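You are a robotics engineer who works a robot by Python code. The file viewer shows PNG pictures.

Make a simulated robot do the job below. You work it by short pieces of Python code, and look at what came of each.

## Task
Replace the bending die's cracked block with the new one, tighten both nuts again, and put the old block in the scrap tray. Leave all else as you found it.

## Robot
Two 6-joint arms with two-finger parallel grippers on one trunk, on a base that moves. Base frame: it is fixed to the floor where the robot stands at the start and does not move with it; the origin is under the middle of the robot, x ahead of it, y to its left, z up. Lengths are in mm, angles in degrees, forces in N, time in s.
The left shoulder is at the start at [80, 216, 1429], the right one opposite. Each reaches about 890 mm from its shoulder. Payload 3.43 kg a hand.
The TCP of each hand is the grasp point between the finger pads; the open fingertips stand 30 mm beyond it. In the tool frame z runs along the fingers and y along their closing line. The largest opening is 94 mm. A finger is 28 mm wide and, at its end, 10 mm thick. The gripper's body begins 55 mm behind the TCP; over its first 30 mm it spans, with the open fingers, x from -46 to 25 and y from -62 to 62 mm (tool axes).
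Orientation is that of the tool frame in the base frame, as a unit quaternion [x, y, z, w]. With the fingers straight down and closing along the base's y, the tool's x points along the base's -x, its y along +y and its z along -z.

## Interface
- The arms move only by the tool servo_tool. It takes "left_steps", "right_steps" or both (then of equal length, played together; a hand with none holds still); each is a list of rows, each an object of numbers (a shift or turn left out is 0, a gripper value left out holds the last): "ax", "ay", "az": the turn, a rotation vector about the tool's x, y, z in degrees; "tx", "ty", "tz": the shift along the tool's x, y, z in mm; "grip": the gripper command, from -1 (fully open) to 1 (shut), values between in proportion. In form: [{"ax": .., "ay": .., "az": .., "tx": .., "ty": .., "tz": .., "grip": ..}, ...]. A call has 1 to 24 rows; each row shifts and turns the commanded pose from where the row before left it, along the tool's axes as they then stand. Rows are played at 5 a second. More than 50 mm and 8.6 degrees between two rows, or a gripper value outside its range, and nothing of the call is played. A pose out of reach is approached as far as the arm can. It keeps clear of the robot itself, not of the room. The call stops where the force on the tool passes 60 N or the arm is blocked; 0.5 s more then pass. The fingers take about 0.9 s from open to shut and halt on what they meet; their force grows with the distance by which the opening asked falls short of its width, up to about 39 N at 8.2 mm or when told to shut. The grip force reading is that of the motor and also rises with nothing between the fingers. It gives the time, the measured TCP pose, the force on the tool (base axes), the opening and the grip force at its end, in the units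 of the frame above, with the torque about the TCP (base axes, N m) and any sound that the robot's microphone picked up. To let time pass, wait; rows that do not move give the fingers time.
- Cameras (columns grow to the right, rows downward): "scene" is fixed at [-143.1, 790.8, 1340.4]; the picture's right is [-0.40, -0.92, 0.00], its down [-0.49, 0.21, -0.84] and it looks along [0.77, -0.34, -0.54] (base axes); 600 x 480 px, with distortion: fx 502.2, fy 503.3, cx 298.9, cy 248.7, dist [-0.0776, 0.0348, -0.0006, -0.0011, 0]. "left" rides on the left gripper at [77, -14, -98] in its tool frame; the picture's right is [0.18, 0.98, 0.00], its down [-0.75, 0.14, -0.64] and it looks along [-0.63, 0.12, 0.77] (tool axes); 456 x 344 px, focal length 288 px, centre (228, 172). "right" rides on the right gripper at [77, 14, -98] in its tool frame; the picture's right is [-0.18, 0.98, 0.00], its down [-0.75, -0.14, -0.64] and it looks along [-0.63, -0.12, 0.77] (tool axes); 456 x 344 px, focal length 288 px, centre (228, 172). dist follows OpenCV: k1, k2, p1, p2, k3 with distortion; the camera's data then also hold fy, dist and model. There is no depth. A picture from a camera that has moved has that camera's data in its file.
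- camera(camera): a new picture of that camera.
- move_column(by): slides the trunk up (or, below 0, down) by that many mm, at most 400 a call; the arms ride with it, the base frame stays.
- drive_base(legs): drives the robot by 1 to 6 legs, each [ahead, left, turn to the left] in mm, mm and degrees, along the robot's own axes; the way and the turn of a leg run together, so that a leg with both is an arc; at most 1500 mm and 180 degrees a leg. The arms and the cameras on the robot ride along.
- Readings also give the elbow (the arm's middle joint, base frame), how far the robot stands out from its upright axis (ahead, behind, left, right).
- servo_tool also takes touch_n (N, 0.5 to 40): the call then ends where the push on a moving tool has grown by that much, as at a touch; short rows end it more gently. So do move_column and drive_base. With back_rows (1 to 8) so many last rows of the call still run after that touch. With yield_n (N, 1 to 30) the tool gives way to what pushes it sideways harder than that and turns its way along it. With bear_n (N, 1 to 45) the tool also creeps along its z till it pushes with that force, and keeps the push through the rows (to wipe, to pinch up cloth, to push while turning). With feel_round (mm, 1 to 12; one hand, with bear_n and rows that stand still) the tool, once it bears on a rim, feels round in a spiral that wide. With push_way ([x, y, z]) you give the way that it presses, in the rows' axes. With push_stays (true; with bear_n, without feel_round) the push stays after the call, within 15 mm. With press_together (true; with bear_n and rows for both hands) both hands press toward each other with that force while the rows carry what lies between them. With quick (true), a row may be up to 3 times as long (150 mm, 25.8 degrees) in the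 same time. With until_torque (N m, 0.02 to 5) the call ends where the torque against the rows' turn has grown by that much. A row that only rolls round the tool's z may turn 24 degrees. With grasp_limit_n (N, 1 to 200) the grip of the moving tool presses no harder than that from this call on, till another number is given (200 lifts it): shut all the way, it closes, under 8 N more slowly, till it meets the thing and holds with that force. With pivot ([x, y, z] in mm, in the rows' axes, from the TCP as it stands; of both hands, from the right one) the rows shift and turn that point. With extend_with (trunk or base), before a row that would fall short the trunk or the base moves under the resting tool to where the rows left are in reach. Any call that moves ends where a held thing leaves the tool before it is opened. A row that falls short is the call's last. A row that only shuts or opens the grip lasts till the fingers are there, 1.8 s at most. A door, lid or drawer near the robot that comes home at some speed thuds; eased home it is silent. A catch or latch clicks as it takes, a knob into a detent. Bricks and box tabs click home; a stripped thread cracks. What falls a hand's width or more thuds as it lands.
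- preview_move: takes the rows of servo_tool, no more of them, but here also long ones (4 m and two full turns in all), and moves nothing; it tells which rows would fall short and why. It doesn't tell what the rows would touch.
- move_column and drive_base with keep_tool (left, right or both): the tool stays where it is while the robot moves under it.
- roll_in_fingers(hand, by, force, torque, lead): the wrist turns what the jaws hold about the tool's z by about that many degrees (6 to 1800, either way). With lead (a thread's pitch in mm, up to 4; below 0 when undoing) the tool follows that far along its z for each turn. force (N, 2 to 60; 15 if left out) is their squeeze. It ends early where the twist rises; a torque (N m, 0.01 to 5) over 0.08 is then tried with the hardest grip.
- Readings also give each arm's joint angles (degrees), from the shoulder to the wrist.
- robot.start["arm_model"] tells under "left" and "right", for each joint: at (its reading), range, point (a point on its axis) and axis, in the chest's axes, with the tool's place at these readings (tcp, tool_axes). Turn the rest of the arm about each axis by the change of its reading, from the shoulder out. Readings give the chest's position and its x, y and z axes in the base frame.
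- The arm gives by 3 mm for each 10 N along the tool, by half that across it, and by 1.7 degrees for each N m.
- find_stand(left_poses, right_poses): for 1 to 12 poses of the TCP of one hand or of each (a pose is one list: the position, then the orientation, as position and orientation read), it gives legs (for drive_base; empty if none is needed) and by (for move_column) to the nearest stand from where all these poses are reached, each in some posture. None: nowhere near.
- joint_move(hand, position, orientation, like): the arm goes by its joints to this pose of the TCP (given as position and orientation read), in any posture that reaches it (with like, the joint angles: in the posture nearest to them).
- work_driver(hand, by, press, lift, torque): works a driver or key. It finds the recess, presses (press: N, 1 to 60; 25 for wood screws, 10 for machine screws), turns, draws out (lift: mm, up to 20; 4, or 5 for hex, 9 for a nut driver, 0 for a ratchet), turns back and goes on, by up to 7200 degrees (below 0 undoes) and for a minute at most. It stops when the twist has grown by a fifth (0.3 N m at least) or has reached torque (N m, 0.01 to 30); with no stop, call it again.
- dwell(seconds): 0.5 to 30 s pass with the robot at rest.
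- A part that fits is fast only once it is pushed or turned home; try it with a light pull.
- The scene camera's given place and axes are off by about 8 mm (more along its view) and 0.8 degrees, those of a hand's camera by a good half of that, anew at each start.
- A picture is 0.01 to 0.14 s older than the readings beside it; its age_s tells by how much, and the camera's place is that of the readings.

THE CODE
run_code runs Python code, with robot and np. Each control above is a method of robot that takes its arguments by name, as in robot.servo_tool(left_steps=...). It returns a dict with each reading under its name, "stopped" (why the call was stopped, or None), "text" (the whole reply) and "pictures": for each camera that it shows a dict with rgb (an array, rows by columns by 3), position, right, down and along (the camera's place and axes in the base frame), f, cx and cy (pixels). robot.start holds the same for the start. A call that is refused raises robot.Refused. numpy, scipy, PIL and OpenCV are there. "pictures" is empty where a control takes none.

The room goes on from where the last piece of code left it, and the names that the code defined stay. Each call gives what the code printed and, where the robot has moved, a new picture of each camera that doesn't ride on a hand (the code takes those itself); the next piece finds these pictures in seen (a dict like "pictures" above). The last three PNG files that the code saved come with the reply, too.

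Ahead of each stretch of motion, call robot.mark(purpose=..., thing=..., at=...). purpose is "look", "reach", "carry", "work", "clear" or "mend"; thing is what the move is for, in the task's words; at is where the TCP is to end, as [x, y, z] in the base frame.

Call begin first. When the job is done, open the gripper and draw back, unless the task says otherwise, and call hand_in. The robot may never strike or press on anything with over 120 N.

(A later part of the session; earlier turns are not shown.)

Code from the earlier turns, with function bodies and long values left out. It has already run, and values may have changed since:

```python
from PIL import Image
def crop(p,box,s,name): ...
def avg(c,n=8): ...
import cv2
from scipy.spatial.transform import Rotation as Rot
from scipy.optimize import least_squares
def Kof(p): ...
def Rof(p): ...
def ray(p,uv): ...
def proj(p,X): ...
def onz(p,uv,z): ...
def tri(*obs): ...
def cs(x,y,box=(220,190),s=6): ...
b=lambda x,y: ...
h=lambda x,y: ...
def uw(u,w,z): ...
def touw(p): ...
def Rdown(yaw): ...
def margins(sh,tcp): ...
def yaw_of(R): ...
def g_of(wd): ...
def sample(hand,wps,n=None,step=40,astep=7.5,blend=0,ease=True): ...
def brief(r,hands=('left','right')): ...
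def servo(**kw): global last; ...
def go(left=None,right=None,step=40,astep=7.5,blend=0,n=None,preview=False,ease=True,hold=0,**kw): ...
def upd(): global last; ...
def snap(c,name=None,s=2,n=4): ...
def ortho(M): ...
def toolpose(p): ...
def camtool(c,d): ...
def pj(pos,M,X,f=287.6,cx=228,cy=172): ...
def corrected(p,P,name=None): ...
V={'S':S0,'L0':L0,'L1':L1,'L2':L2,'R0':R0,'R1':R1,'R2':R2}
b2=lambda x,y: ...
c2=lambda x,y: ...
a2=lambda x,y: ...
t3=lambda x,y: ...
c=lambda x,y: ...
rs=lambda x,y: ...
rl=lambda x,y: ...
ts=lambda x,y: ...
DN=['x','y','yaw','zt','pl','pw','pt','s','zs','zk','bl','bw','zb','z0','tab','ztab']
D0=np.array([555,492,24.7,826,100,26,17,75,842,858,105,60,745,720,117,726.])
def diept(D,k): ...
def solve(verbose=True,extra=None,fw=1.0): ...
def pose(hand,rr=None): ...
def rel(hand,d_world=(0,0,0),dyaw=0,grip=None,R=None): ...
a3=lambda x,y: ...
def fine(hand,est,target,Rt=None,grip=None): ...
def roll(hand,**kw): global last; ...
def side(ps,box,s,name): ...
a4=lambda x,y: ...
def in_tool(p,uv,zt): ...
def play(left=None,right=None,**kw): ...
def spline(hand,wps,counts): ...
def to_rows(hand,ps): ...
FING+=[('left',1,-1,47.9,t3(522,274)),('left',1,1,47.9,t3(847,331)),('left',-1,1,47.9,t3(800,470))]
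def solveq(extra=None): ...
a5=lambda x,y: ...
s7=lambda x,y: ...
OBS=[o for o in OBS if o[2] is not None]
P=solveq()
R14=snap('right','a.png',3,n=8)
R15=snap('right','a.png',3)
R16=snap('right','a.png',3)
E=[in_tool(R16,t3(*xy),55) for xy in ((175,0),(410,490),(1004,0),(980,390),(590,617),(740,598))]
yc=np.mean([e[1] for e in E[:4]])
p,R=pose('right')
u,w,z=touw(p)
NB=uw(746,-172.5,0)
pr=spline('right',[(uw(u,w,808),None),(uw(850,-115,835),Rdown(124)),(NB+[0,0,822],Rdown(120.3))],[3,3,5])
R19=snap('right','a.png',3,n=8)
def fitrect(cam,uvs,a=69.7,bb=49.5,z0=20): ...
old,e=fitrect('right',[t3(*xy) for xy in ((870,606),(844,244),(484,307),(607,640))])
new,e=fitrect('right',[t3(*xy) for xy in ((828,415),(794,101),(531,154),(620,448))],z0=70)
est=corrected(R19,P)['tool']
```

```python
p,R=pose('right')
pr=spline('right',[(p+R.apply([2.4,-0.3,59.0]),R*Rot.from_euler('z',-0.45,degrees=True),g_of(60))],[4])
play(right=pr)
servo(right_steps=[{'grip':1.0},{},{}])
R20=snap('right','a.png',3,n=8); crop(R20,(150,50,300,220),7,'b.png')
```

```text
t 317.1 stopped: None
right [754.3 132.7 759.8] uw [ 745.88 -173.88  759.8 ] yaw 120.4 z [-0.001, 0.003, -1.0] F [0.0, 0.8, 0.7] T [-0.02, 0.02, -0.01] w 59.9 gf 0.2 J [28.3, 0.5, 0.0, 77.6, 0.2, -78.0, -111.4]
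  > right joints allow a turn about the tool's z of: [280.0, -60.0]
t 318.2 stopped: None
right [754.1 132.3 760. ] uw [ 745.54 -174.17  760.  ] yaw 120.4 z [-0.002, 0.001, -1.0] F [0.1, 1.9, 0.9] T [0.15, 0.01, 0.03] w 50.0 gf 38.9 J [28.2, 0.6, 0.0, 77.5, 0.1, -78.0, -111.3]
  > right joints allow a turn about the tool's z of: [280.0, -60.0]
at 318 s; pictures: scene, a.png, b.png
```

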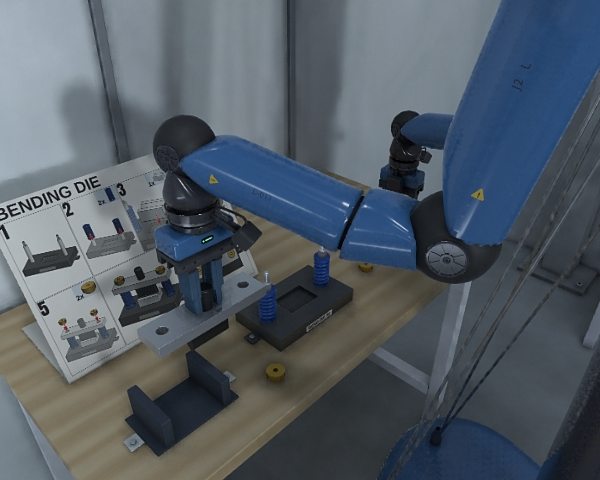

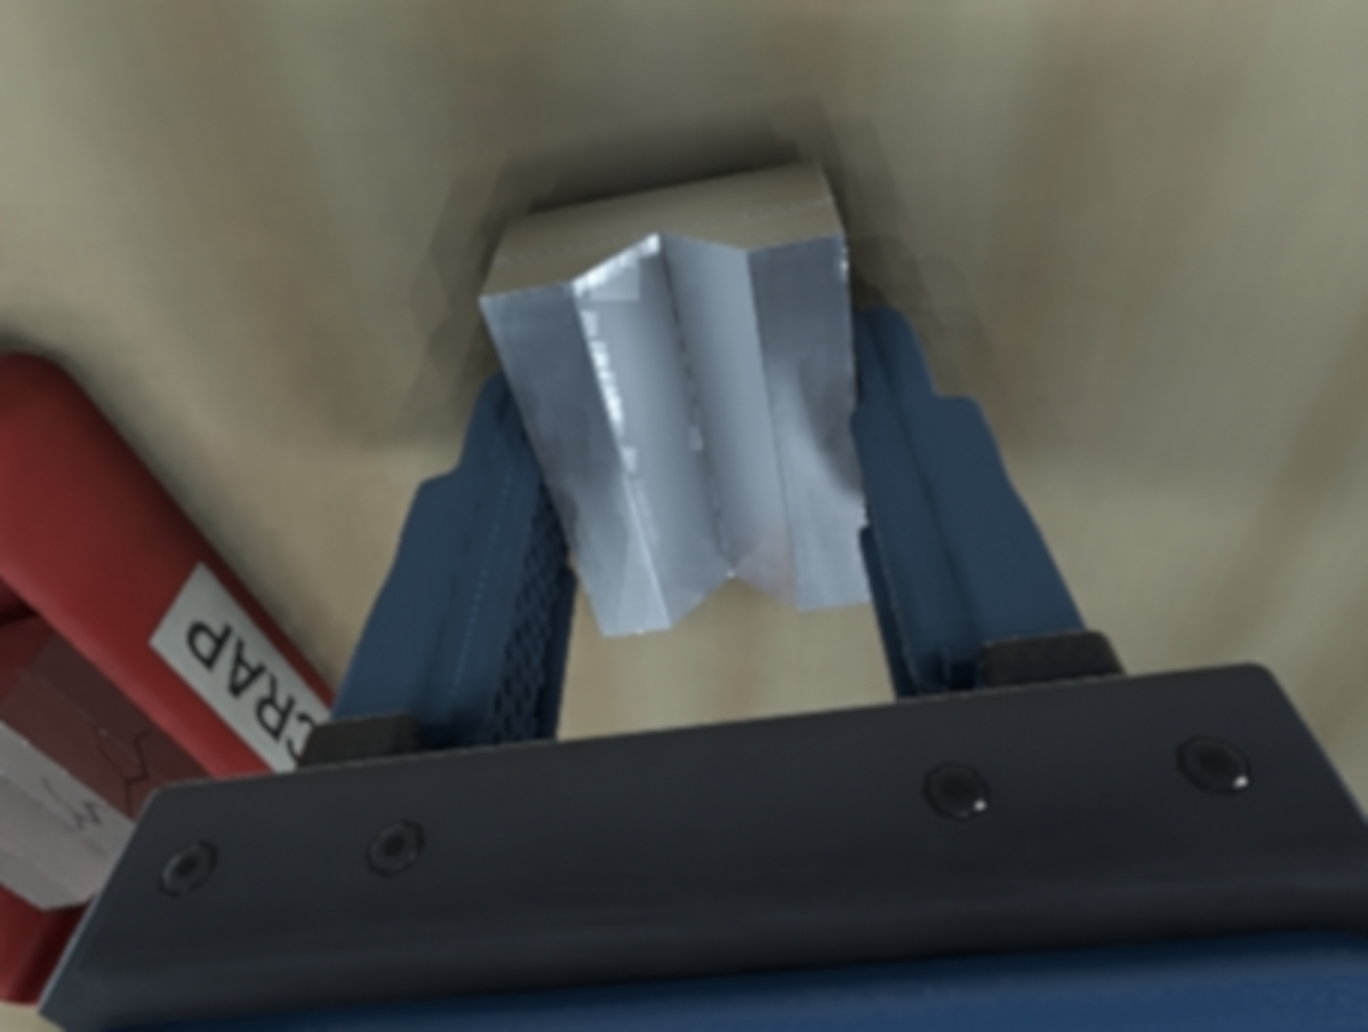

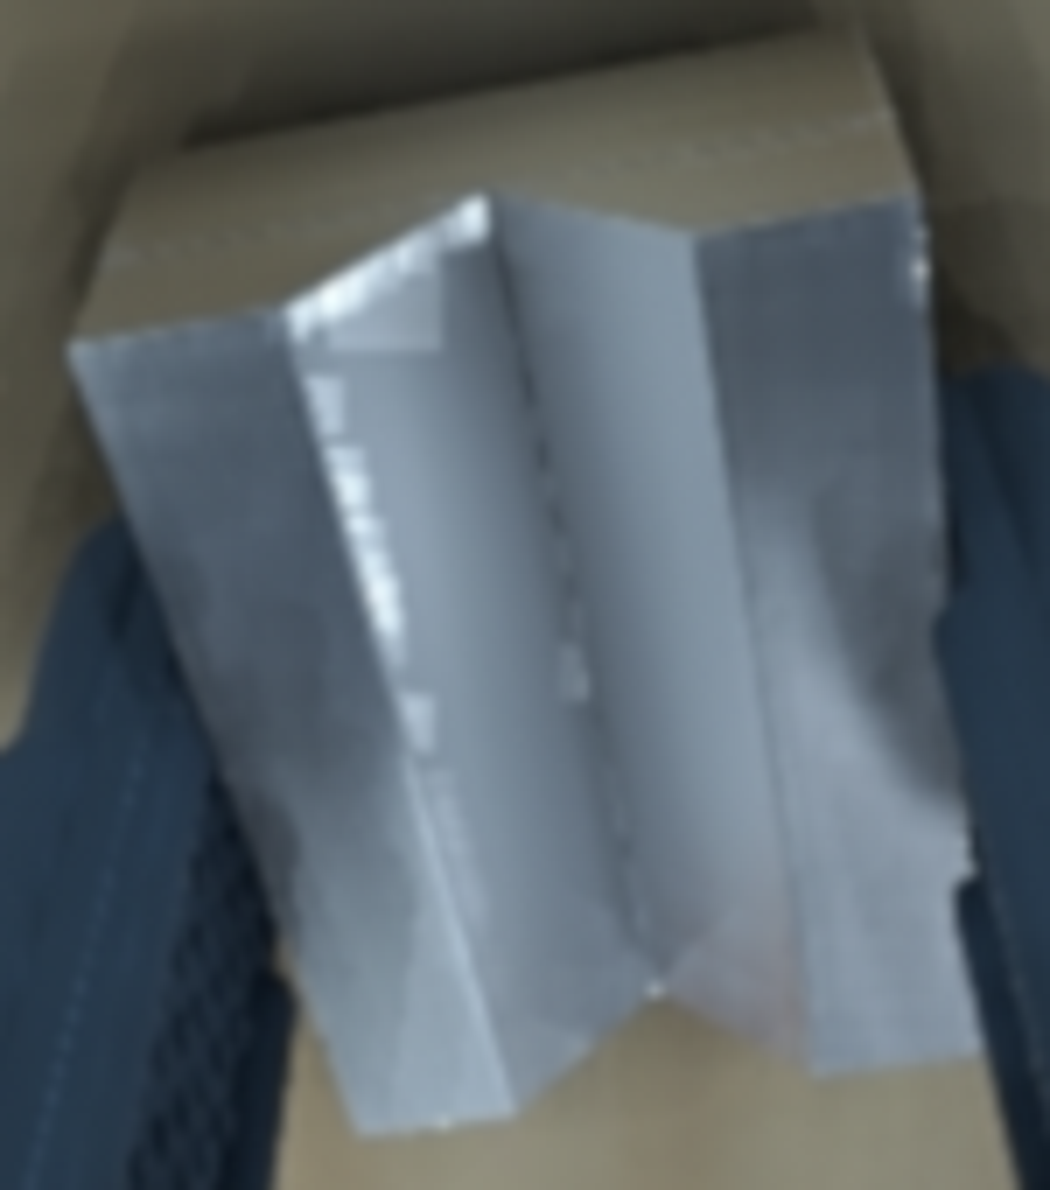

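```python
k7=lambda x,y:cs(x,y,(150,50),7)
old,e=fitrect('right',[k7(*xy) for xy in ((983,1064),(917,215),(76,365),(364,1146))]); print('old',old,e)
new,e=fitrect('right',[k7(*xy) for xy in ((988,1052),(917,193),(66,345),(357,1139))]); print('new',new,e)
p,R=pose('right'); u,w,z=touw(p)
pr=spline('right',[(uw(u,w+4,805),None),(uw(716,60,892),Rdown(115.5)),(uw(702,160,903),Rdown(113.5)),(uw(696.5,230,890),Rdown(112.9)),(uw(695.5,241.5,850),None),(uw(695.5,241.8,804),None)],[3,7,3,3,2,3])
for a in pr: print(touw(a[0]).round(0))
robot.mark(purpose="carry",thing="new block",at=[float(x) for x in uw(695.5,241.5,780)])
play(right=pr)
R21=snap('right','a.png',3,n=8); S18=snap('scene'); crop(S18,(228,200,368,350),7,'b.png'); side([R15,R21],(130,0,290,110),5,'c.png')
```

```text
old [-0.89 -0.13 11.13 -0.32] [-0.3   0.19 -0.01 -0.3   0.14  0.12  0.15  0.07]
new [ 0.69 -0.05 10.55 -0.39] [-0.76  0.59 -0.   -0.56  0.13  0.15  0.61 -0.01]
[ 746. -173.  772.]
[ 746. -172.  789.]
[ 746. -170.  805.]
[ 744. -160.  819.]
[ 742. -136.  834.]
[ 737. -102.  849.]
[732. -61. 863.]
[726. -19. 875.]
[721.  23. 885.]
[716.  60. 892.]
[711.  95. 897.]
[706. 129. 901.]
[702. 160. 903.]
[700. 188. 901.]
[698. 214. 897.]
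[697. 230. 890.]
[696. 238. 873.]
[696. 242. 850.]
[696. 242. 832.]
[696. 242. 815.]
[696. 242. 804.]
t 322.9 stopped: None
right [543.9 493.7 805. ] uw [693.99 240.72 805.  ] yaw 113.2 z [0.001, 0.004, -1.0] F [-0.6, -0.5, -7.2] T [-0.01, -0.02, 0.02] w 50.0 gf 38.9 J [-35.3, 14.2, 0.0, 68.8, 0.0, -82.7, -40.4]
  > right joints allow a turn about the tool's z of: [210.0, -130.0]
at 323 s; pictures: scene, a.png, b.png, c.png
```

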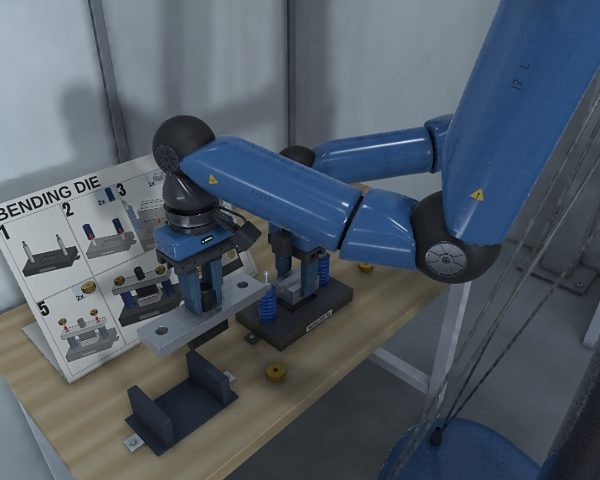

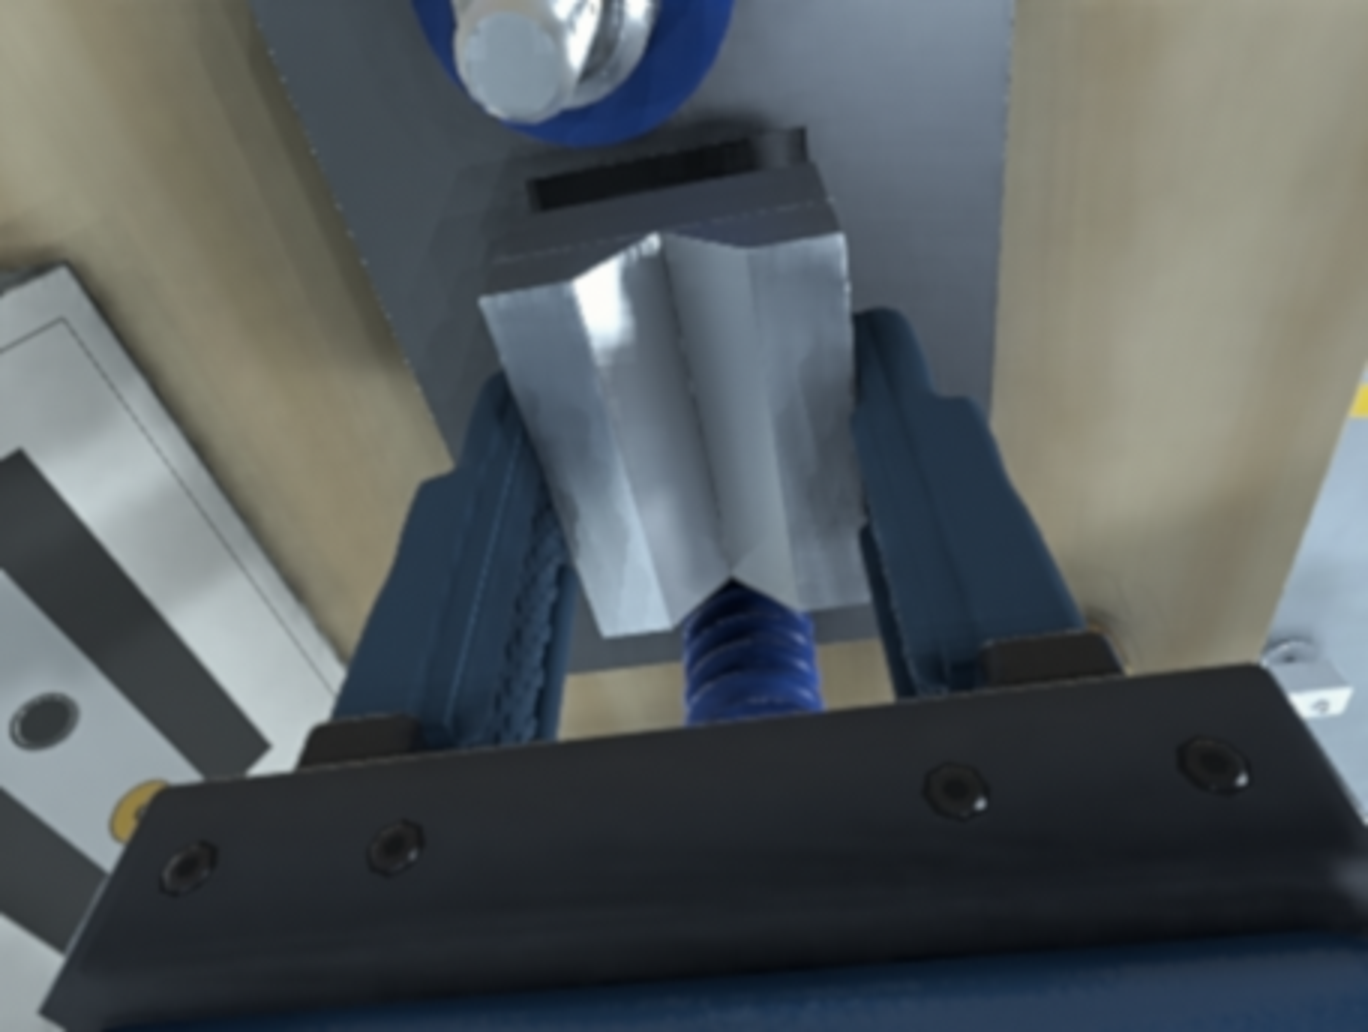

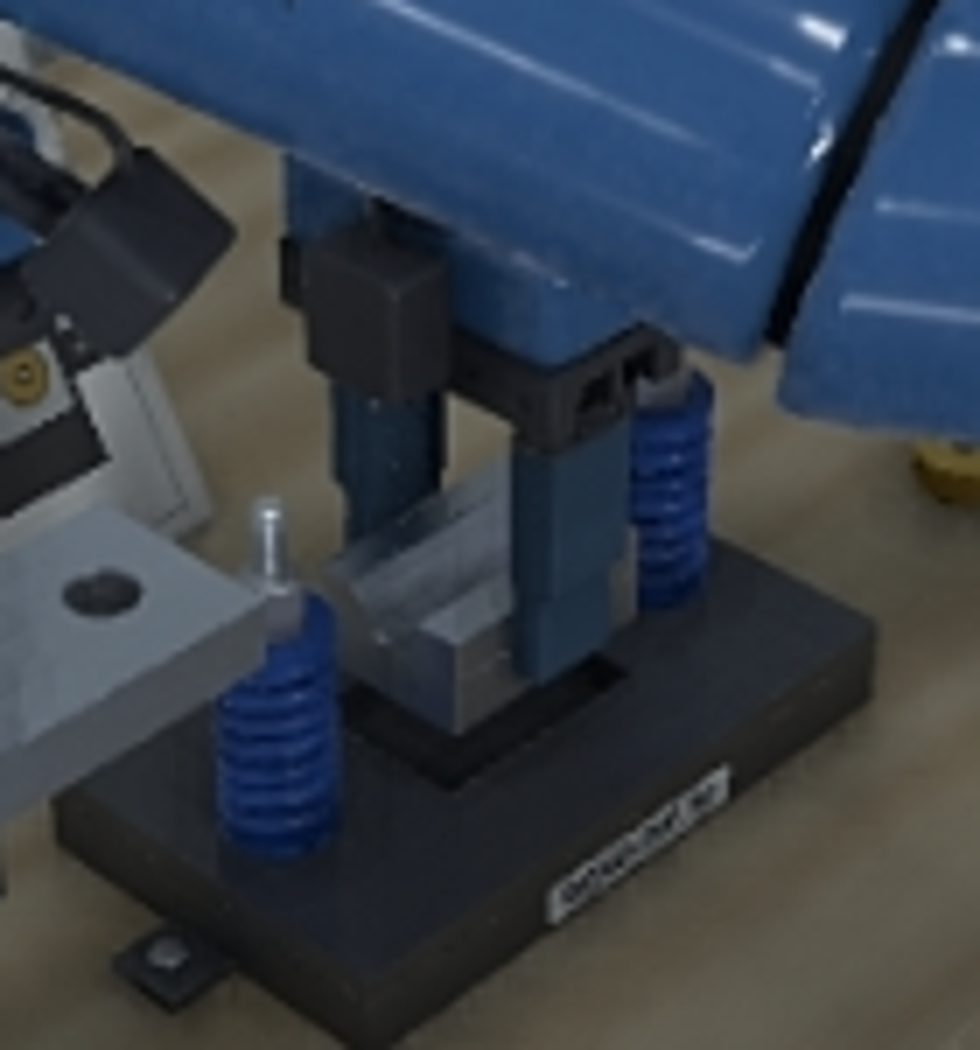

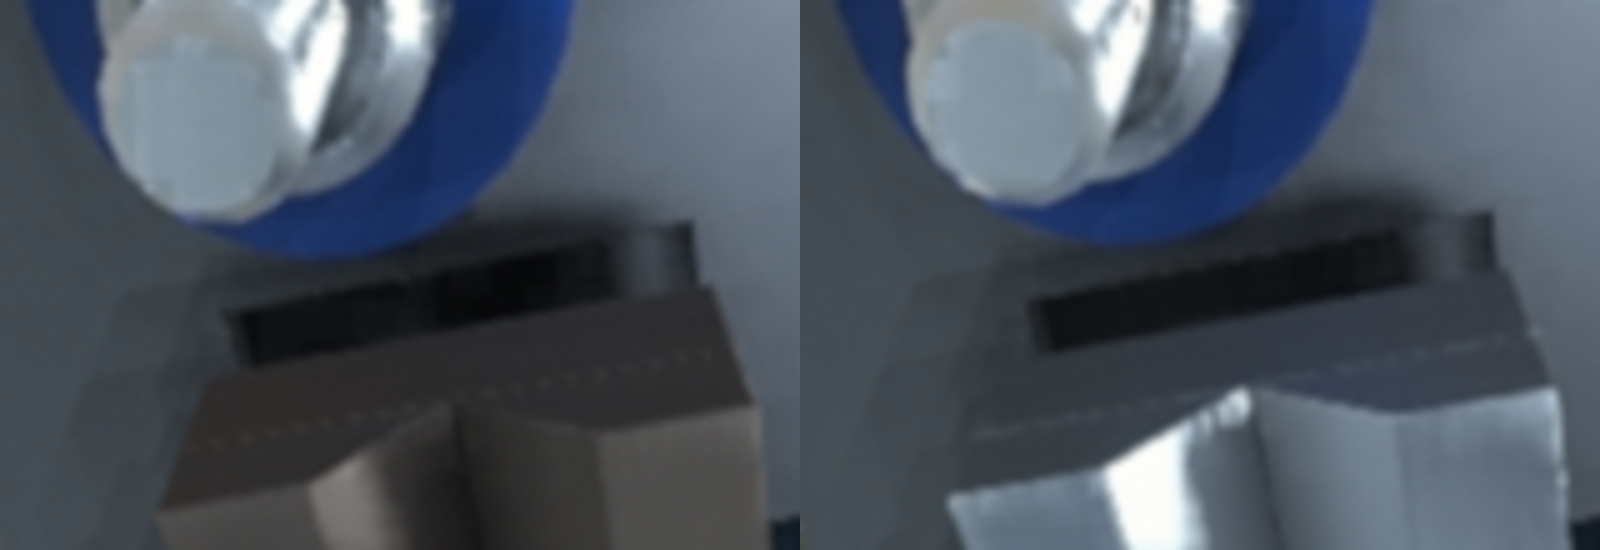

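```python
p5=lambda x,y:cs(x,y,(130,0),5)
V['R14']=R14;V['R15']=R15;V['R21']=R21
OBS+=[('R14','studR',t3(419,229)),('R14','dot2',t3(831,569)),('R14','kFR',t3(844,244)),('R14','kBR',t3(484,306)),
('R15','studR',p5(198,123)),('R21','studR',p5(205,107)),('R15','pocB',p5(224,311)),('R21','pocB',p5(227,299)),('R15','pocF',p5(694,221)),('R21','pocF',p5(694,210)),('S','pocF',s7(630,675)),('S','pocB',s7(500,597)),
('R15','cardR',t3(69,275)),('R21','cardR',t3(67,265)),('R15','cardHub',t3(44,731)),('R21','cardHub',t3(44,721)),('R12','cardHub',t3(188,508)),('L10','cardHub',t3(742,666)),('L3','cardHub',t3(545,663)),
('R15','far',t3(1326,708)),('R21','far',t3(1321,706)),('R14','far',t3(1337,722))]
OBS=[o for o in OBS if o[1]!='far']
P=solveq()
print(touw(P['p_pocB']),touw(P['p_pocF']))
for n in ('R14','R15','R21'):
    t,R=corrected(V[n],P,n)['tool']; x=new if n=='R21' else old
    print(n,touw(t),round(yaw_of(R),2),R.as_matrix()[:,2].round(4).tolist(),'block bottom centre',touw(t+R.apply(x[:3]+[0,0,30])))
```

```text
scene [ 1.   -1.33 -1.41  0.09 -0.13  0.39]
left [-5.83  3.76  3.43 -0.14  0.14  0.02]
right [ 5.25 -2.8  -4.68 -0.06 -0.22  0.1 ]
fing [13.31 26.85  0.96]
{'x': 544.5, 'y': 494.6, 'yaw': 23.1, 'zt': 831.0, 'pl': 94.5, 'pw': 26.5, 'pt': 17.5, 's': 71.7, 'zs': 848.9, 'zk': 865.1, 'bl': 99.1, 'bw': 59.2, 'zb': 750.3, 'z0': 724.6, 'tab': 111.6, 'ztab': 730.3}
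[719.46 205.59 751.75] [669.51 205.92 751.05]
R14 [694.98 241.1  779.7 ] 112.76 [-0.0006, 0.0011, -1.0] block bottom centre [695.11 242.04 738.57]
R15 [694.4  240.77 804.73] 112.79 [0.0002, -0.0026, -1.0] block bottom centre [694.5  241.56 763.59]
R21 [694.4  241.38 805.62] 113.12 [0.0007, 0.0032, -1.0] block bottom centre [694.53 240.8  765.06]
at 323 s; pictures: none, as the robot has not moved
```

```python
gauge=lambda P:[(P['D'][DN.index('zs')]-845.5)/0.1]
P=solveq(gauge)
print(touw(P['p_pocB']),touw(P['p_pocF']))
old,_=fitrect('right',[k7(*xy) for xy in ((983,1064),(917,215),(76,365),(364,1146))]); new,_=fitrect('right',[k7(*xy) for xy in ((988,1052),(917,193),(66,345),(357,1139))])
B={}
for n in ('R14','R15','R21'):
    t,R=corrected(V[n],P,n)['tool']; x=new if n=='R21' else old; B[n]=touw(t+R.apply(x[:3]+[0,0,30]))
    print(n,touw(t),round(yaw_of(R),2),R.as_matrix()[:,2].round(4).tolist(),'block bottom centre',B[n])
```

```text
scene [ 0.32 -0.62 -0.37  0.14 -0.16  0.47]
left [-5.19  3.62  3.96 -0.15  0.1   0.06]
right [ 6.01 -3.22 -3.01  0.2  -0.5   0.25]
fing [13.41 28.42  1.15]
{'x': 544.4, 'y': 494.6, 'yaw': 23.2, 'zt': 829.3, 'pl': 94.5, 'pw': 26.7, 'pt': 16.8, 's': 71.6, 'zs': 847.0, 'zk': 863.7, 'bl': 100.2, 'bw': 59.1, 'zb': 747.0, 'z0': 720.7, 'tab': 111.7, 'ztab': 728.1}
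[718.21 205.74 754.82] [669.36 205.94 753.39]
R14 [693.98 241.22 782.  ] 112.73 [-0.0009, 0.0045, -1.0] block bottom centre [693.91 241.8  742.99]
R15 [693.78 241.36 806.04] 112.92 [-0.0002, 0.0027, -1.0] block bottom centre [693.71 241.86 767.03]
R21 [693.9  242.05 806.62] 113.23 [0.0004, 0.0095, -1.0] block bottom centre [693.89 241.2  768.16]
at 323 s; pictures: none, as the robot has not moved
```

```python
def solve(verbose=True,extra=None,fw=1.0,warm=None):
    P0={'scene':np.zeros(6),'left':np.array([-6.1,3.6,6.8,-.1,.07,-.07]),'right':np.array([5,-2.9,-1.5,-.07,-.2,0]),'D':np.array([544.7,494.7,23,827.7,94.4,26.5,17.3,71.7,845.5,861.8,99.1,59.2,747,721.8,111.6,727.2]),'fing':np.array([13.3,29.6,.8])}
    P0['scene']=np.array([6,-4,-2.8,.41,-.08,.35])
    for n in V:
        if n!='S': P0['v_'+n]=np.zeros(6)
    Q={n:corrected(V[n],P0) for n in V}
    for k in sorted({o[1] for o in OBS}):
        if diept(D0,k) is None: P0['p_'+k]=tri(*[(Q[v],uv) for v,kk,uv in OBS if kk==k])[0]
    keys=list(P0); idx=np.cumsum([0]+[len(P0[k]) for k in keys])
    un=lambda x:{k:x[idx[i]:idx[i+1]] for i,k in enumerate(keys)}
    byv={n:[o for o in OBS if o[0]==n] for n in V}; names={o[1] for o in OBS}
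    def res(x,show=False):
        P=un(x); out=[]
        X={k:(P['p_'+k] if 'p_'+k in P else diept(P['D'],k)) for k in names}
        for n,p in V.items():
            ob=byv[n]
            if not ob: continue
            e=proj(corrected(p,P,n),[X[o[1]] for o in ob])-np.array([o[2] for o in ob])
            out+=list(e.ravel()/0.5)
            if show:
                for o,ee in zip(ob,e):
                    if np.linalg.norm(ee)>1.2: print(o[:2],ee)
        for cname,sx,sy,wd,uv in FING:
            ct=camtool(cname,P[cname]); f=P['fing']; e=pj(ct['position'],ct['M'],[sx*f[0],sy*(wd/2+f[2]),f[1]])[0]-uv; out+=list(e/0.8*fw)
        out+=list(P['scene']/[8,8,8,.8,.8,.8])+list(P['left']/[4,4,4,.4,.4,.4])+list(P['right']/[4,4,4,.4,.4,.4])+list((P['fing']-[13,30,0])/[2,.5,1])
        for n in V:
            if n!='S': out+=list(P['v_'+n]/[.8,.8,.8,.12,.12,.12])
        if extra: out+=list(extra(P))
        return np.array(out)
    x=np.concatenate([P0[k] for k in keys])
    for it in range(6):
        r0=res(x); J=np.array([(res(x+1e-3*np.eye(1,len(x),i)[0])-r0)/1e-3 for i in range(len(x))]).T
        wt=(1+(r0/2.5)**2)**-0.25 if it else np.ones(len(r0))
        dx=np.linalg.lstsq(J*wt[:,None],-r0*wt,rcond=None)[0]; x=x+dx
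        if np.abs(dx).max()<0.03: break
    r0=res(x,True); print('iters',it,'cost',(r0**2).sum()/2,len(r0),len(x))
    return un(x)
P=solveq()
print(touw(P['p_pocB']),touw(P['p_pocF']))
old,_=fitrect('right',[k7(*xy) for xy in ((983,1064),(917,215),(76,365),(364,1146))]); new,_=fitrect('right',[k7(*xy) for xy in ((988,1052),(917,193),(66,345),(357,1139))])
B={}
for n in ('R14','R15','R21'):
    t,R=corrected(V[n],P,n)['tool']; x=new if n=='R21' else old; B[n]=touw(t+R.apply(x[:3]+[0,0,30]))
    print(n,touw(t),round(yaw_of(R),2),R.as_matrix()[:,2].round(4).tolist(),'block bottom centre',B[n])
```

```text
('L0', 'pFL') [-1.24  0.41]
('R12', 'studL') [0.15 1.6 ]
iters 3 cost 90.95445527231331 571 250
scene [ 6.16 -4.07 -2.66  0.43 -0.08  0.36]
left [-6.18  3.6   7.1  -0.13  0.07 -0.06]
right [ 4.99 -2.66 -1.19 -0.07 -0.14  0.01]
fing [13.28 29.93  0.83]
{'x': 544.7, 'y': 494.7, 'yaw': 23.0, 'zt': 827.5, 'pl': 94.4, 'pw': 26.5, 'pt': 17.3, 's': 71.7, 'zs': 845.3, 'zk': 861.5, 'bl': 99.1, 'bw': 59.2, 'zb': 746.6, 'z0': 721.5, 'tab': 111.6, 'ztab': 726.8}
[719.87 205.73 747.37] [669.72 206.09 746.99]
R14 [695.23 240.9  779.6 ] 112.75 [-0.0004, 0.0013, -1.0] block bottom centre [695.33 241.84 738.19]
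R15 [694.64 240.57 804.58] 112.78 [0.0004, -0.003, -1.0] block bottom centre [694.7  241.34 763.17]
R21 [694.66 241.18 805.45] 113.1 [0.0007, 0.003, -1.0] block bottom centre [694.76 240.58 764.62]
at 323 s; pictures: none, as the robot has not moved
```

```python
t,R=corrected(R21,P,'R21')['tool']
Rt=Rdown(112.85); tgt=uw(694.9,241.6,750.5)-Rt.apply(new[:3]+[0,0,30])
pr=spline('right',[fine('right',(t,R),tgt,Rt)],[3])
play(right=pr)
R22=snap('right')
servo(right_steps=[{'tz':2.0}]*8,touch_n=6)
R23=snap('right','a.png',3,n=8); S19=snap('scene'); crop(S19,(228,200,368,350),7,'b.png'); side([R14,R23],(100,0,300,130),4,'c.png')
```

```text
t 323.9 stopped: None
right [543.9 495.9 791.5] uw [694.85 242.75 791.5 ] yaw 113.2 z [0.001, 0.002, -1.0] F [-0.5, 1.0, -6.9] T [0.01, 0.03, 0.01] w 50.0 gf 38.2 J [-35.4, 15.2, 0.0, 64.9, 0.0, -79.8, -40.3]
  > right joints allow a turn about the tool's z of: [210.0, -130.0]
t 325.5 stopped: stopped in row 6 (right hand): the force on the tool changed by as much as was asked; the commanded pose now lies on the row's line, as far along as the tool got
right [544.4 494.  785.3] uw [694.57 240.8  785.3 ] yaw 113.0 z [0.004, 0.002, -1.0] F [1.9, 0.8, -7.4] T [0.02, -0.08, -0.05] w 50.0 gf 38.6 J [-35.4, 15.4, 0.0, 63.4, -0.2, -78.6, -40.1]
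  > right joints allow a turn about the tool's z of: [210.0, -130.0]
  > stopped in row 6 (right hand): the force on the tool changed by as much as was asked; the commanded pose now lies on the row's line, as far along as the tool got
at 325 s; pictures: scene, a.png, b.png, c.png
```

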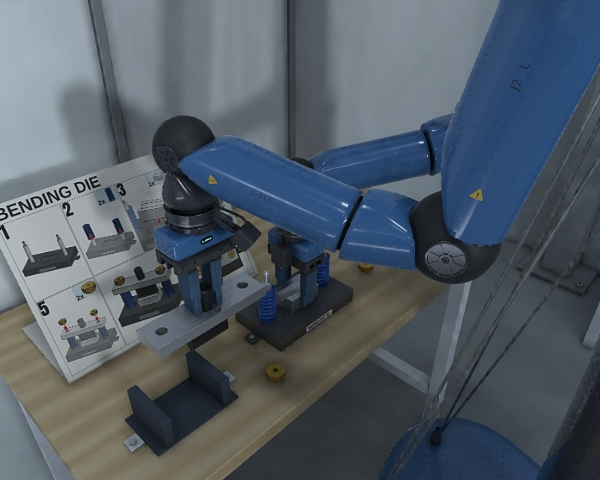

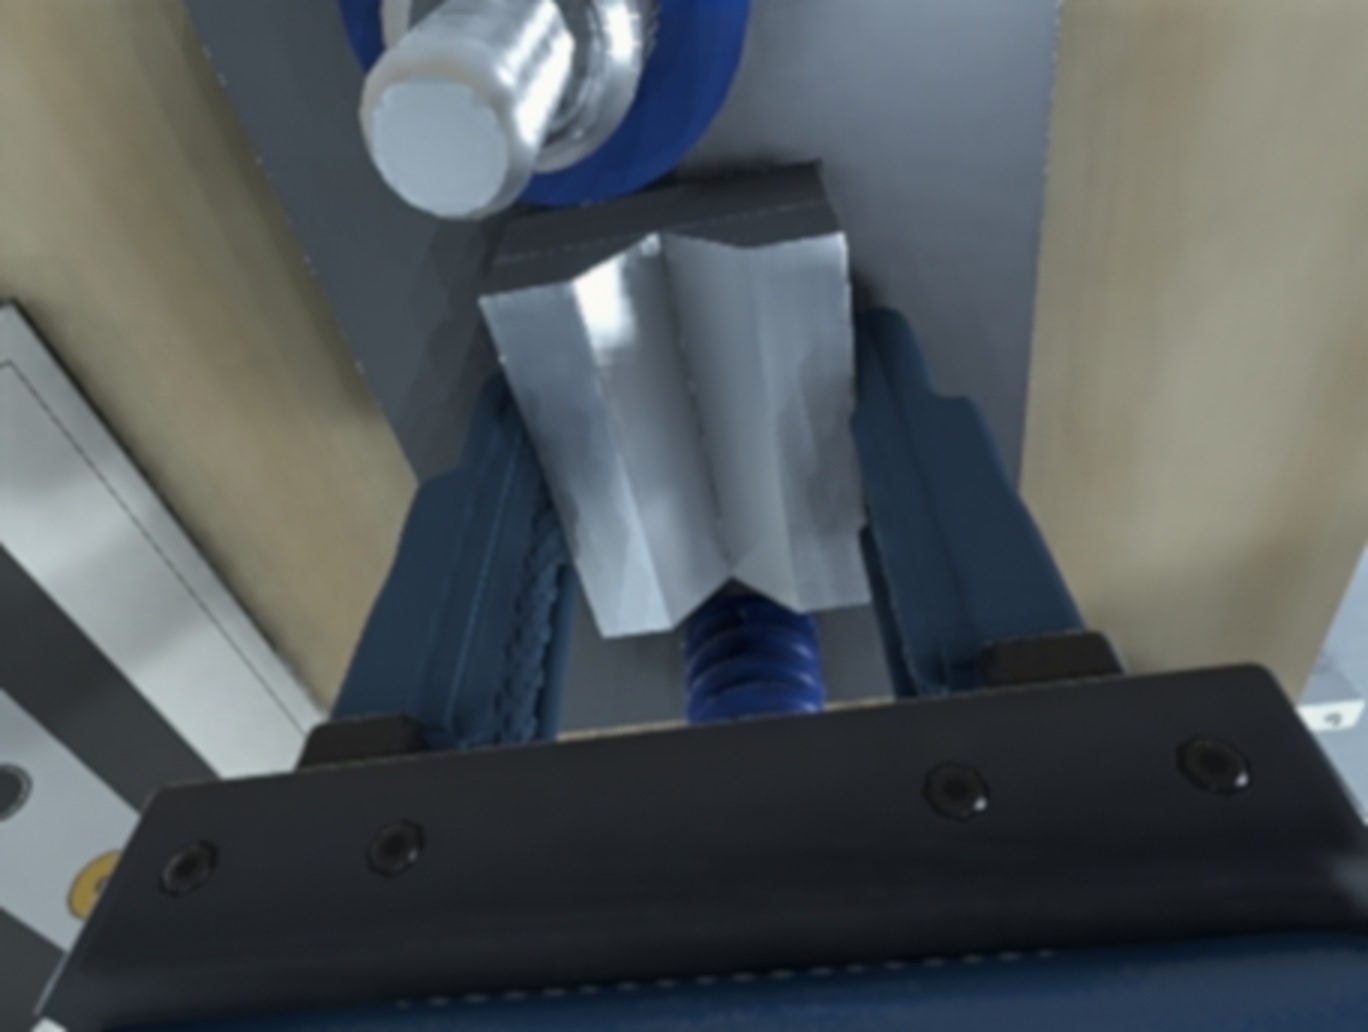

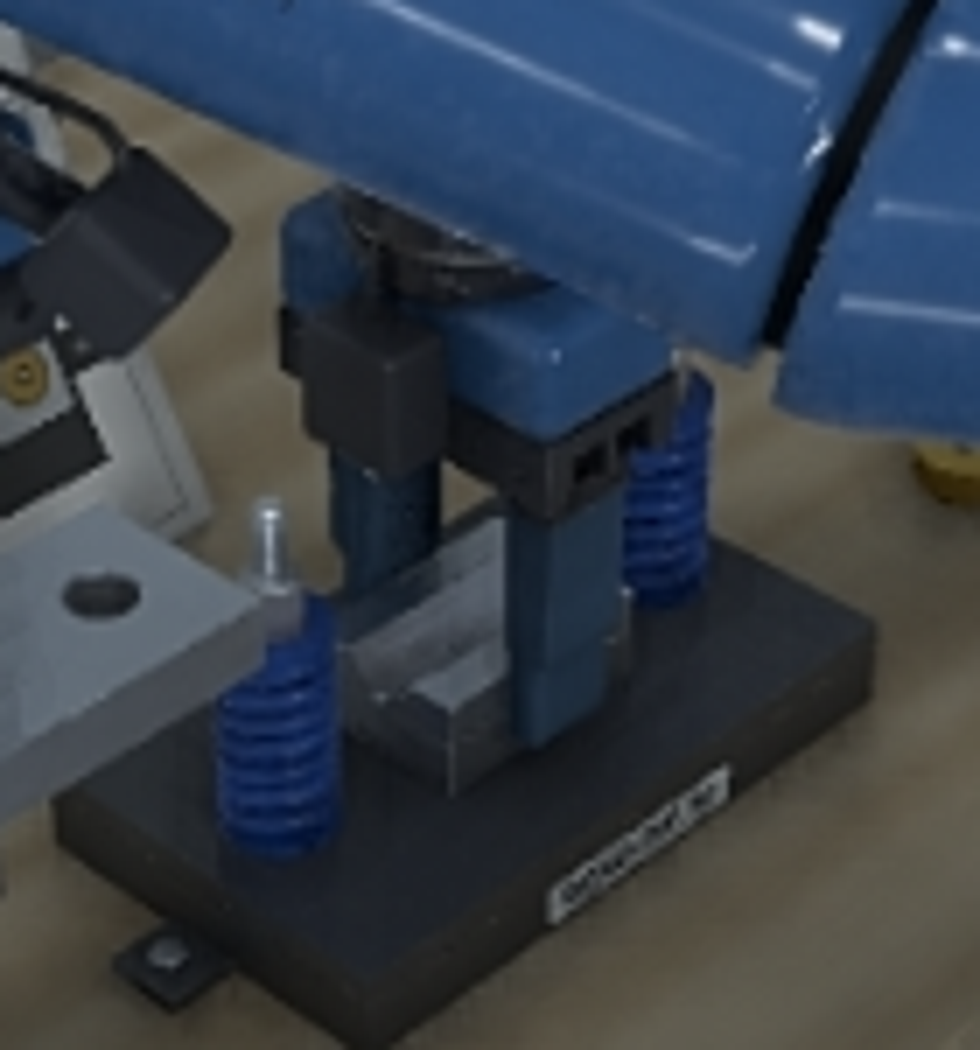

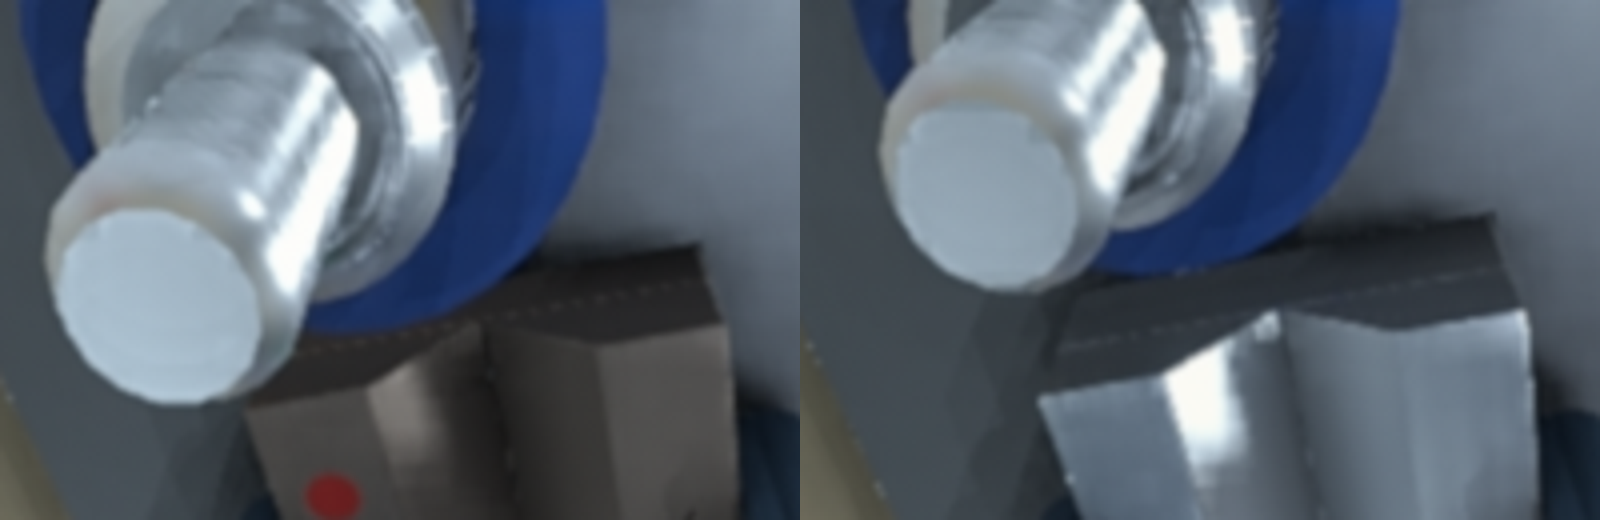

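```python
V['R23']=R23; V['R22']=R22
q4=lambda x,y:cs(x,y,(100,0),4)
OBS=[o for o in OBS if o[:2]!=('R14','studR')]+[('R14','studR',q4(159,307)),('R23','studR',q4(187,200)),('R23','cardR',t3(14,301)),('R23','cardHub',t3(-1,792))][:3]
del V['R22']
im=Image.fromarray(R23['rgb']); 
side([R14,R23],(240,40,300,100),12,'a.png'); side([R22,R23],(140,30,300,110),5,'b.png')
# full-picture alignment helper: edges of the base's top in the tool frame
def edgepts(p,pts,n=6):
    g=cv2.cvtColor(p['rgb'],cv2.COLOR_RGB2LAB).astype(float); from scipy.ndimage import map_coordinates
    out=[]
    for uv,nv in pts:
        nv=np.array(nv,float); nv/=np.linalg.norm(nv); s=np.linspace(-n,n,8*n+1); tv=np.array([-nv[1],nv[0]])
        pr_=np.mean([[map_coordinates(g[...,c],[(uv[1]+s*nv[1]+k*tv[1]),(uv[0]+s*nv[0]+k*tv[0])],order=1) for c in range(3)] for k in (-2,-1,0,1,2)],0)
        d=np.linalg.norm(np.gradient(pr_,axis=1),axis=0); w_=np.maximum(d-0.5*d.max(),0); out.append(np.array(uv)+nv*(w_@s)/w_.sum())
    return np.array(out)
P=solveq()
for n in ('R14','R15','R21','R23'):
    t,R=corrected(V[n],P,n)['tool']; x=new if n in('R21','R23') else old; B[n]=touw(t+R.apply(x[:3]+[0,0,30]))
    print(n,touw(t),round(yaw_of(R),2),R.as_matrix()[:,2].round(4).tolist(),'block bottom centre',B[n])
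    q=corrected(V[n],P,n)
    for uu in (695.1-59.2,695.1+59.2):
        ws=(200,220,240,255); uv=proj(q,[uw(uu,w_,746.6) for w_ in ws]); d=uv[-1]-uv[0]
        e=edgepts(V[n],[(x_,(-d[1],d[0])) for x_ in uv]); print('   edge',[round(touw(onz(q,x_,746.6))[0],2) for x_ in e])
```

```text
('L0', 'pFL') [-1.23  0.42]
('R12', 'studL') [0.16 1.61]
iters 3 cost 91.55995837454995 581 256
scene [ 6.13 -4.11 -2.63  0.43 -0.08  0.36]
left [-6.18  3.6   7.11 -0.13  0.07 -0.06]
right [ 4.99 -2.67 -1.18 -0.07 -0.14  0.02]
fing [13.28 29.93  0.83]
{'x': 544.7, 'y': 494.7, 'yaw': 23.0, 'zt': 827.4, 'pl': 94.4, 'pw': 26.5, 'pt': 17.3, 's': 71.7, 'zs': 845.2, 'zk': 861.5, 'bl': 99.1, 'bw': 59.2, 'zb': 746.6, 'z0': 721.5, 'tab': 111.6, 'ztab': 726.8}
R14 [695.22 240.87 779.58] 112.74 [-0.0004, 0.0014, -1.0] block bottom centre [695.32 241.81 738.17]
   edge [np.float64(635.87), np.float64(636.01), np.float64(636.03), np.float64(636.15)]
   edge [np.float64(755.1), np.float64(755.09), np.float64(754.98), np.float64(757.21)]
R15 [694.64 240.55 804.56] 112.77 [0.0004, -0.0033, -1.0] block bottom centre [694.7  241.31 763.15]
   edge [np.float64(635.18), np.float64(635.31), np.float64(635.43), np.float64(635.53)]
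   edge [np.float64(755.24), np.float64(755.53), np.float64(754.93), np.float64(755.04)]
R21 [694.66 241.16 805.43] 113.08 [0.0008, 0.0028, -1.0] block bottom centre [694.75 240.55 764.59]
   edge [np.float64(635.81), np.float64(635.84), np.float64(635.96), np.float64(635.94)]
   edge [np.float64(755.21), np.float64(755.57), np.float64(755.03), np.float64(755.08)]
R23 [694.9  241.97 786.07] 113.0 [0.0026, 0.0031, -1.0] block bottom centre [695.06 241.35 745.23]
   edge [np.float64(635.33), np.float64(635.36), np.float64(635.53), np.float64(635.58)]
   edge [np.float64(755.2), np.float64(755.55), np.float64(755.31), np.float64(755.51)]
at 325 s; pictures: a.png, b.png
```

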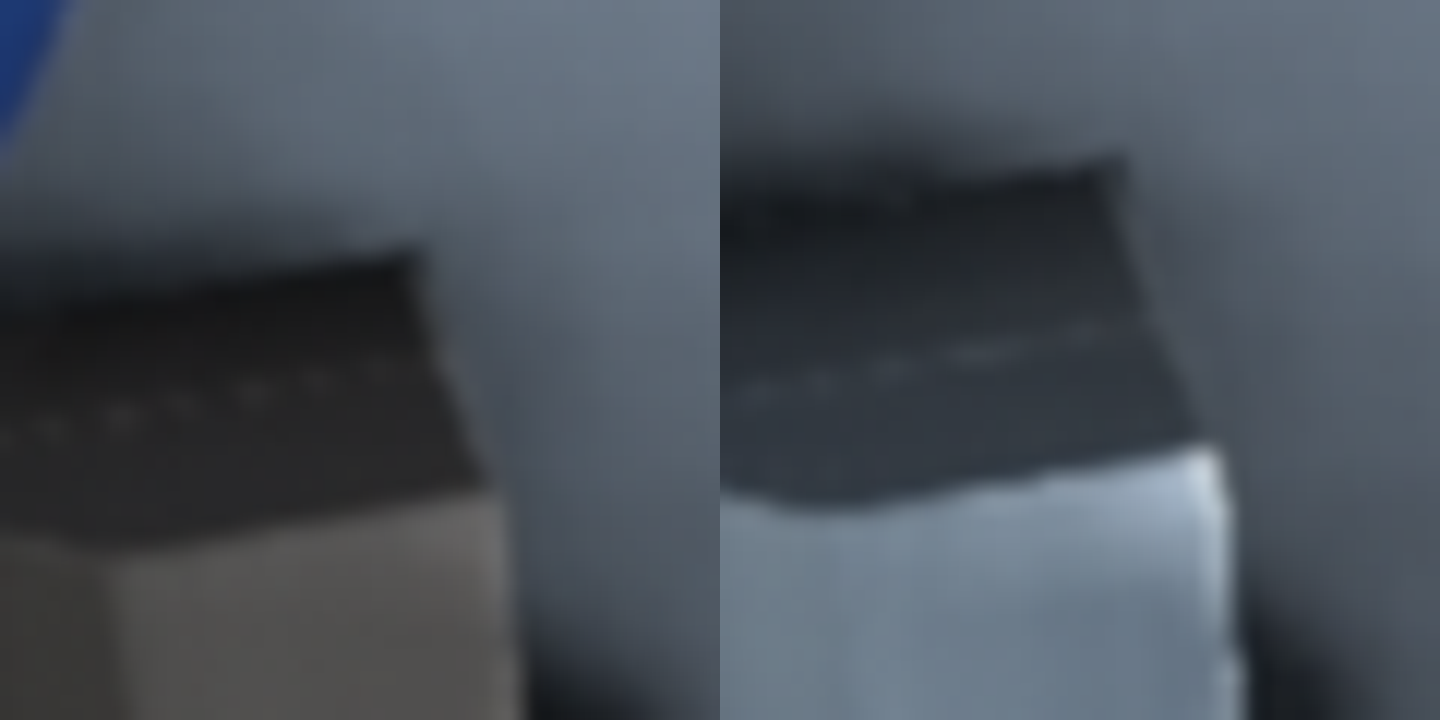

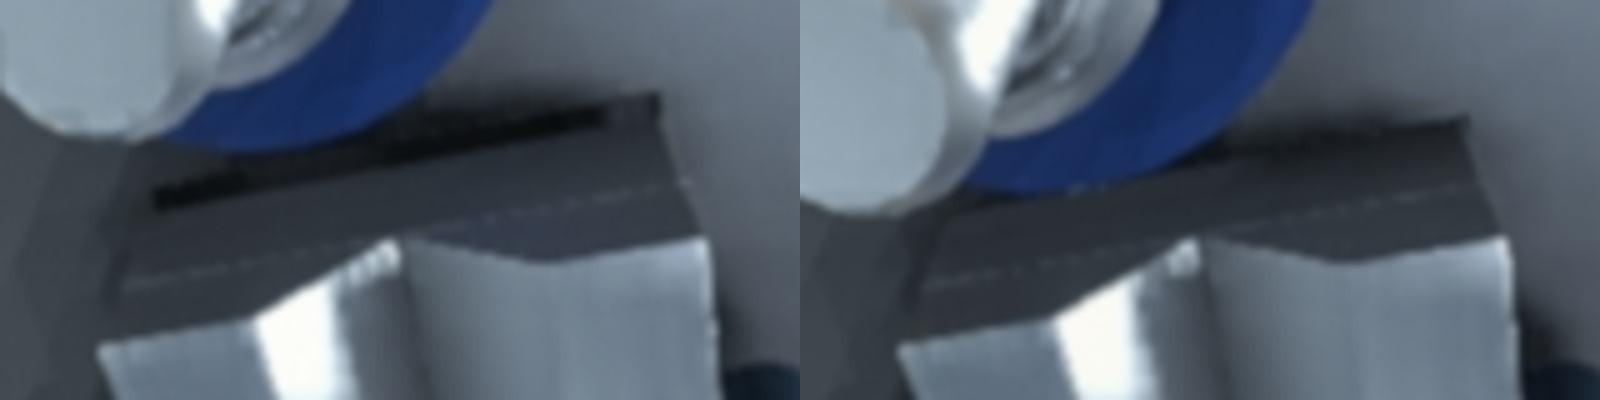

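```python
robot.mark(purpose="work",thing="new block",at=[float(x) for x in uw(695.2,242,779.5)])
servo(right_steps=[{'az':0.35,'tx':-0.2}])
servo(right_steps=[{}]*6,bear_n=14,feel_round=2)
R24=snap('right','a.png',3,n=8); S20=snap('scene'); crop(S20,(228,200,368,350),7,'b.png'); side([R14,R24],(100,0,300,130),4,'c.png')
```

```text
t 325.9 stopped: None
right [544.3 494.  785.5] uw [694.47 240.84 785.5 ] yaw 112.6 z [0.004, 0.002, -1.0] F [2.2, 0.1, -7.3] T [0.03, -0.07, 0.08] w 50.0 gf 38.9 J [-35.5, 15.4, 0.0, 63.4, -0.3, -78.6, -39.7]
  > right joints allow a turn about the tool's z of: [210.0, -130.0]
t 343.2 stopped: None
right [544.5 495.1 780.2] uw [695.09 241.78 780.2 ] yaw 113.2 z [-0.003, -0.008, -1.0] F [-5.5, -10.7, 1.3] T [-0.02, 0.13, -0.29] w 50.0 gf 38.8 J [-35.2, 16.8, 0.0, 60.2, 0.0, -77.5, -40.6]
  > right joints allow a turn about the tool's z of: [210.0, -130.0]
  > the right tool went since the first touch: [0.5, 0.4, 0.1]
at 343 s; pictures: scene, a.png, b.png, c.png
```

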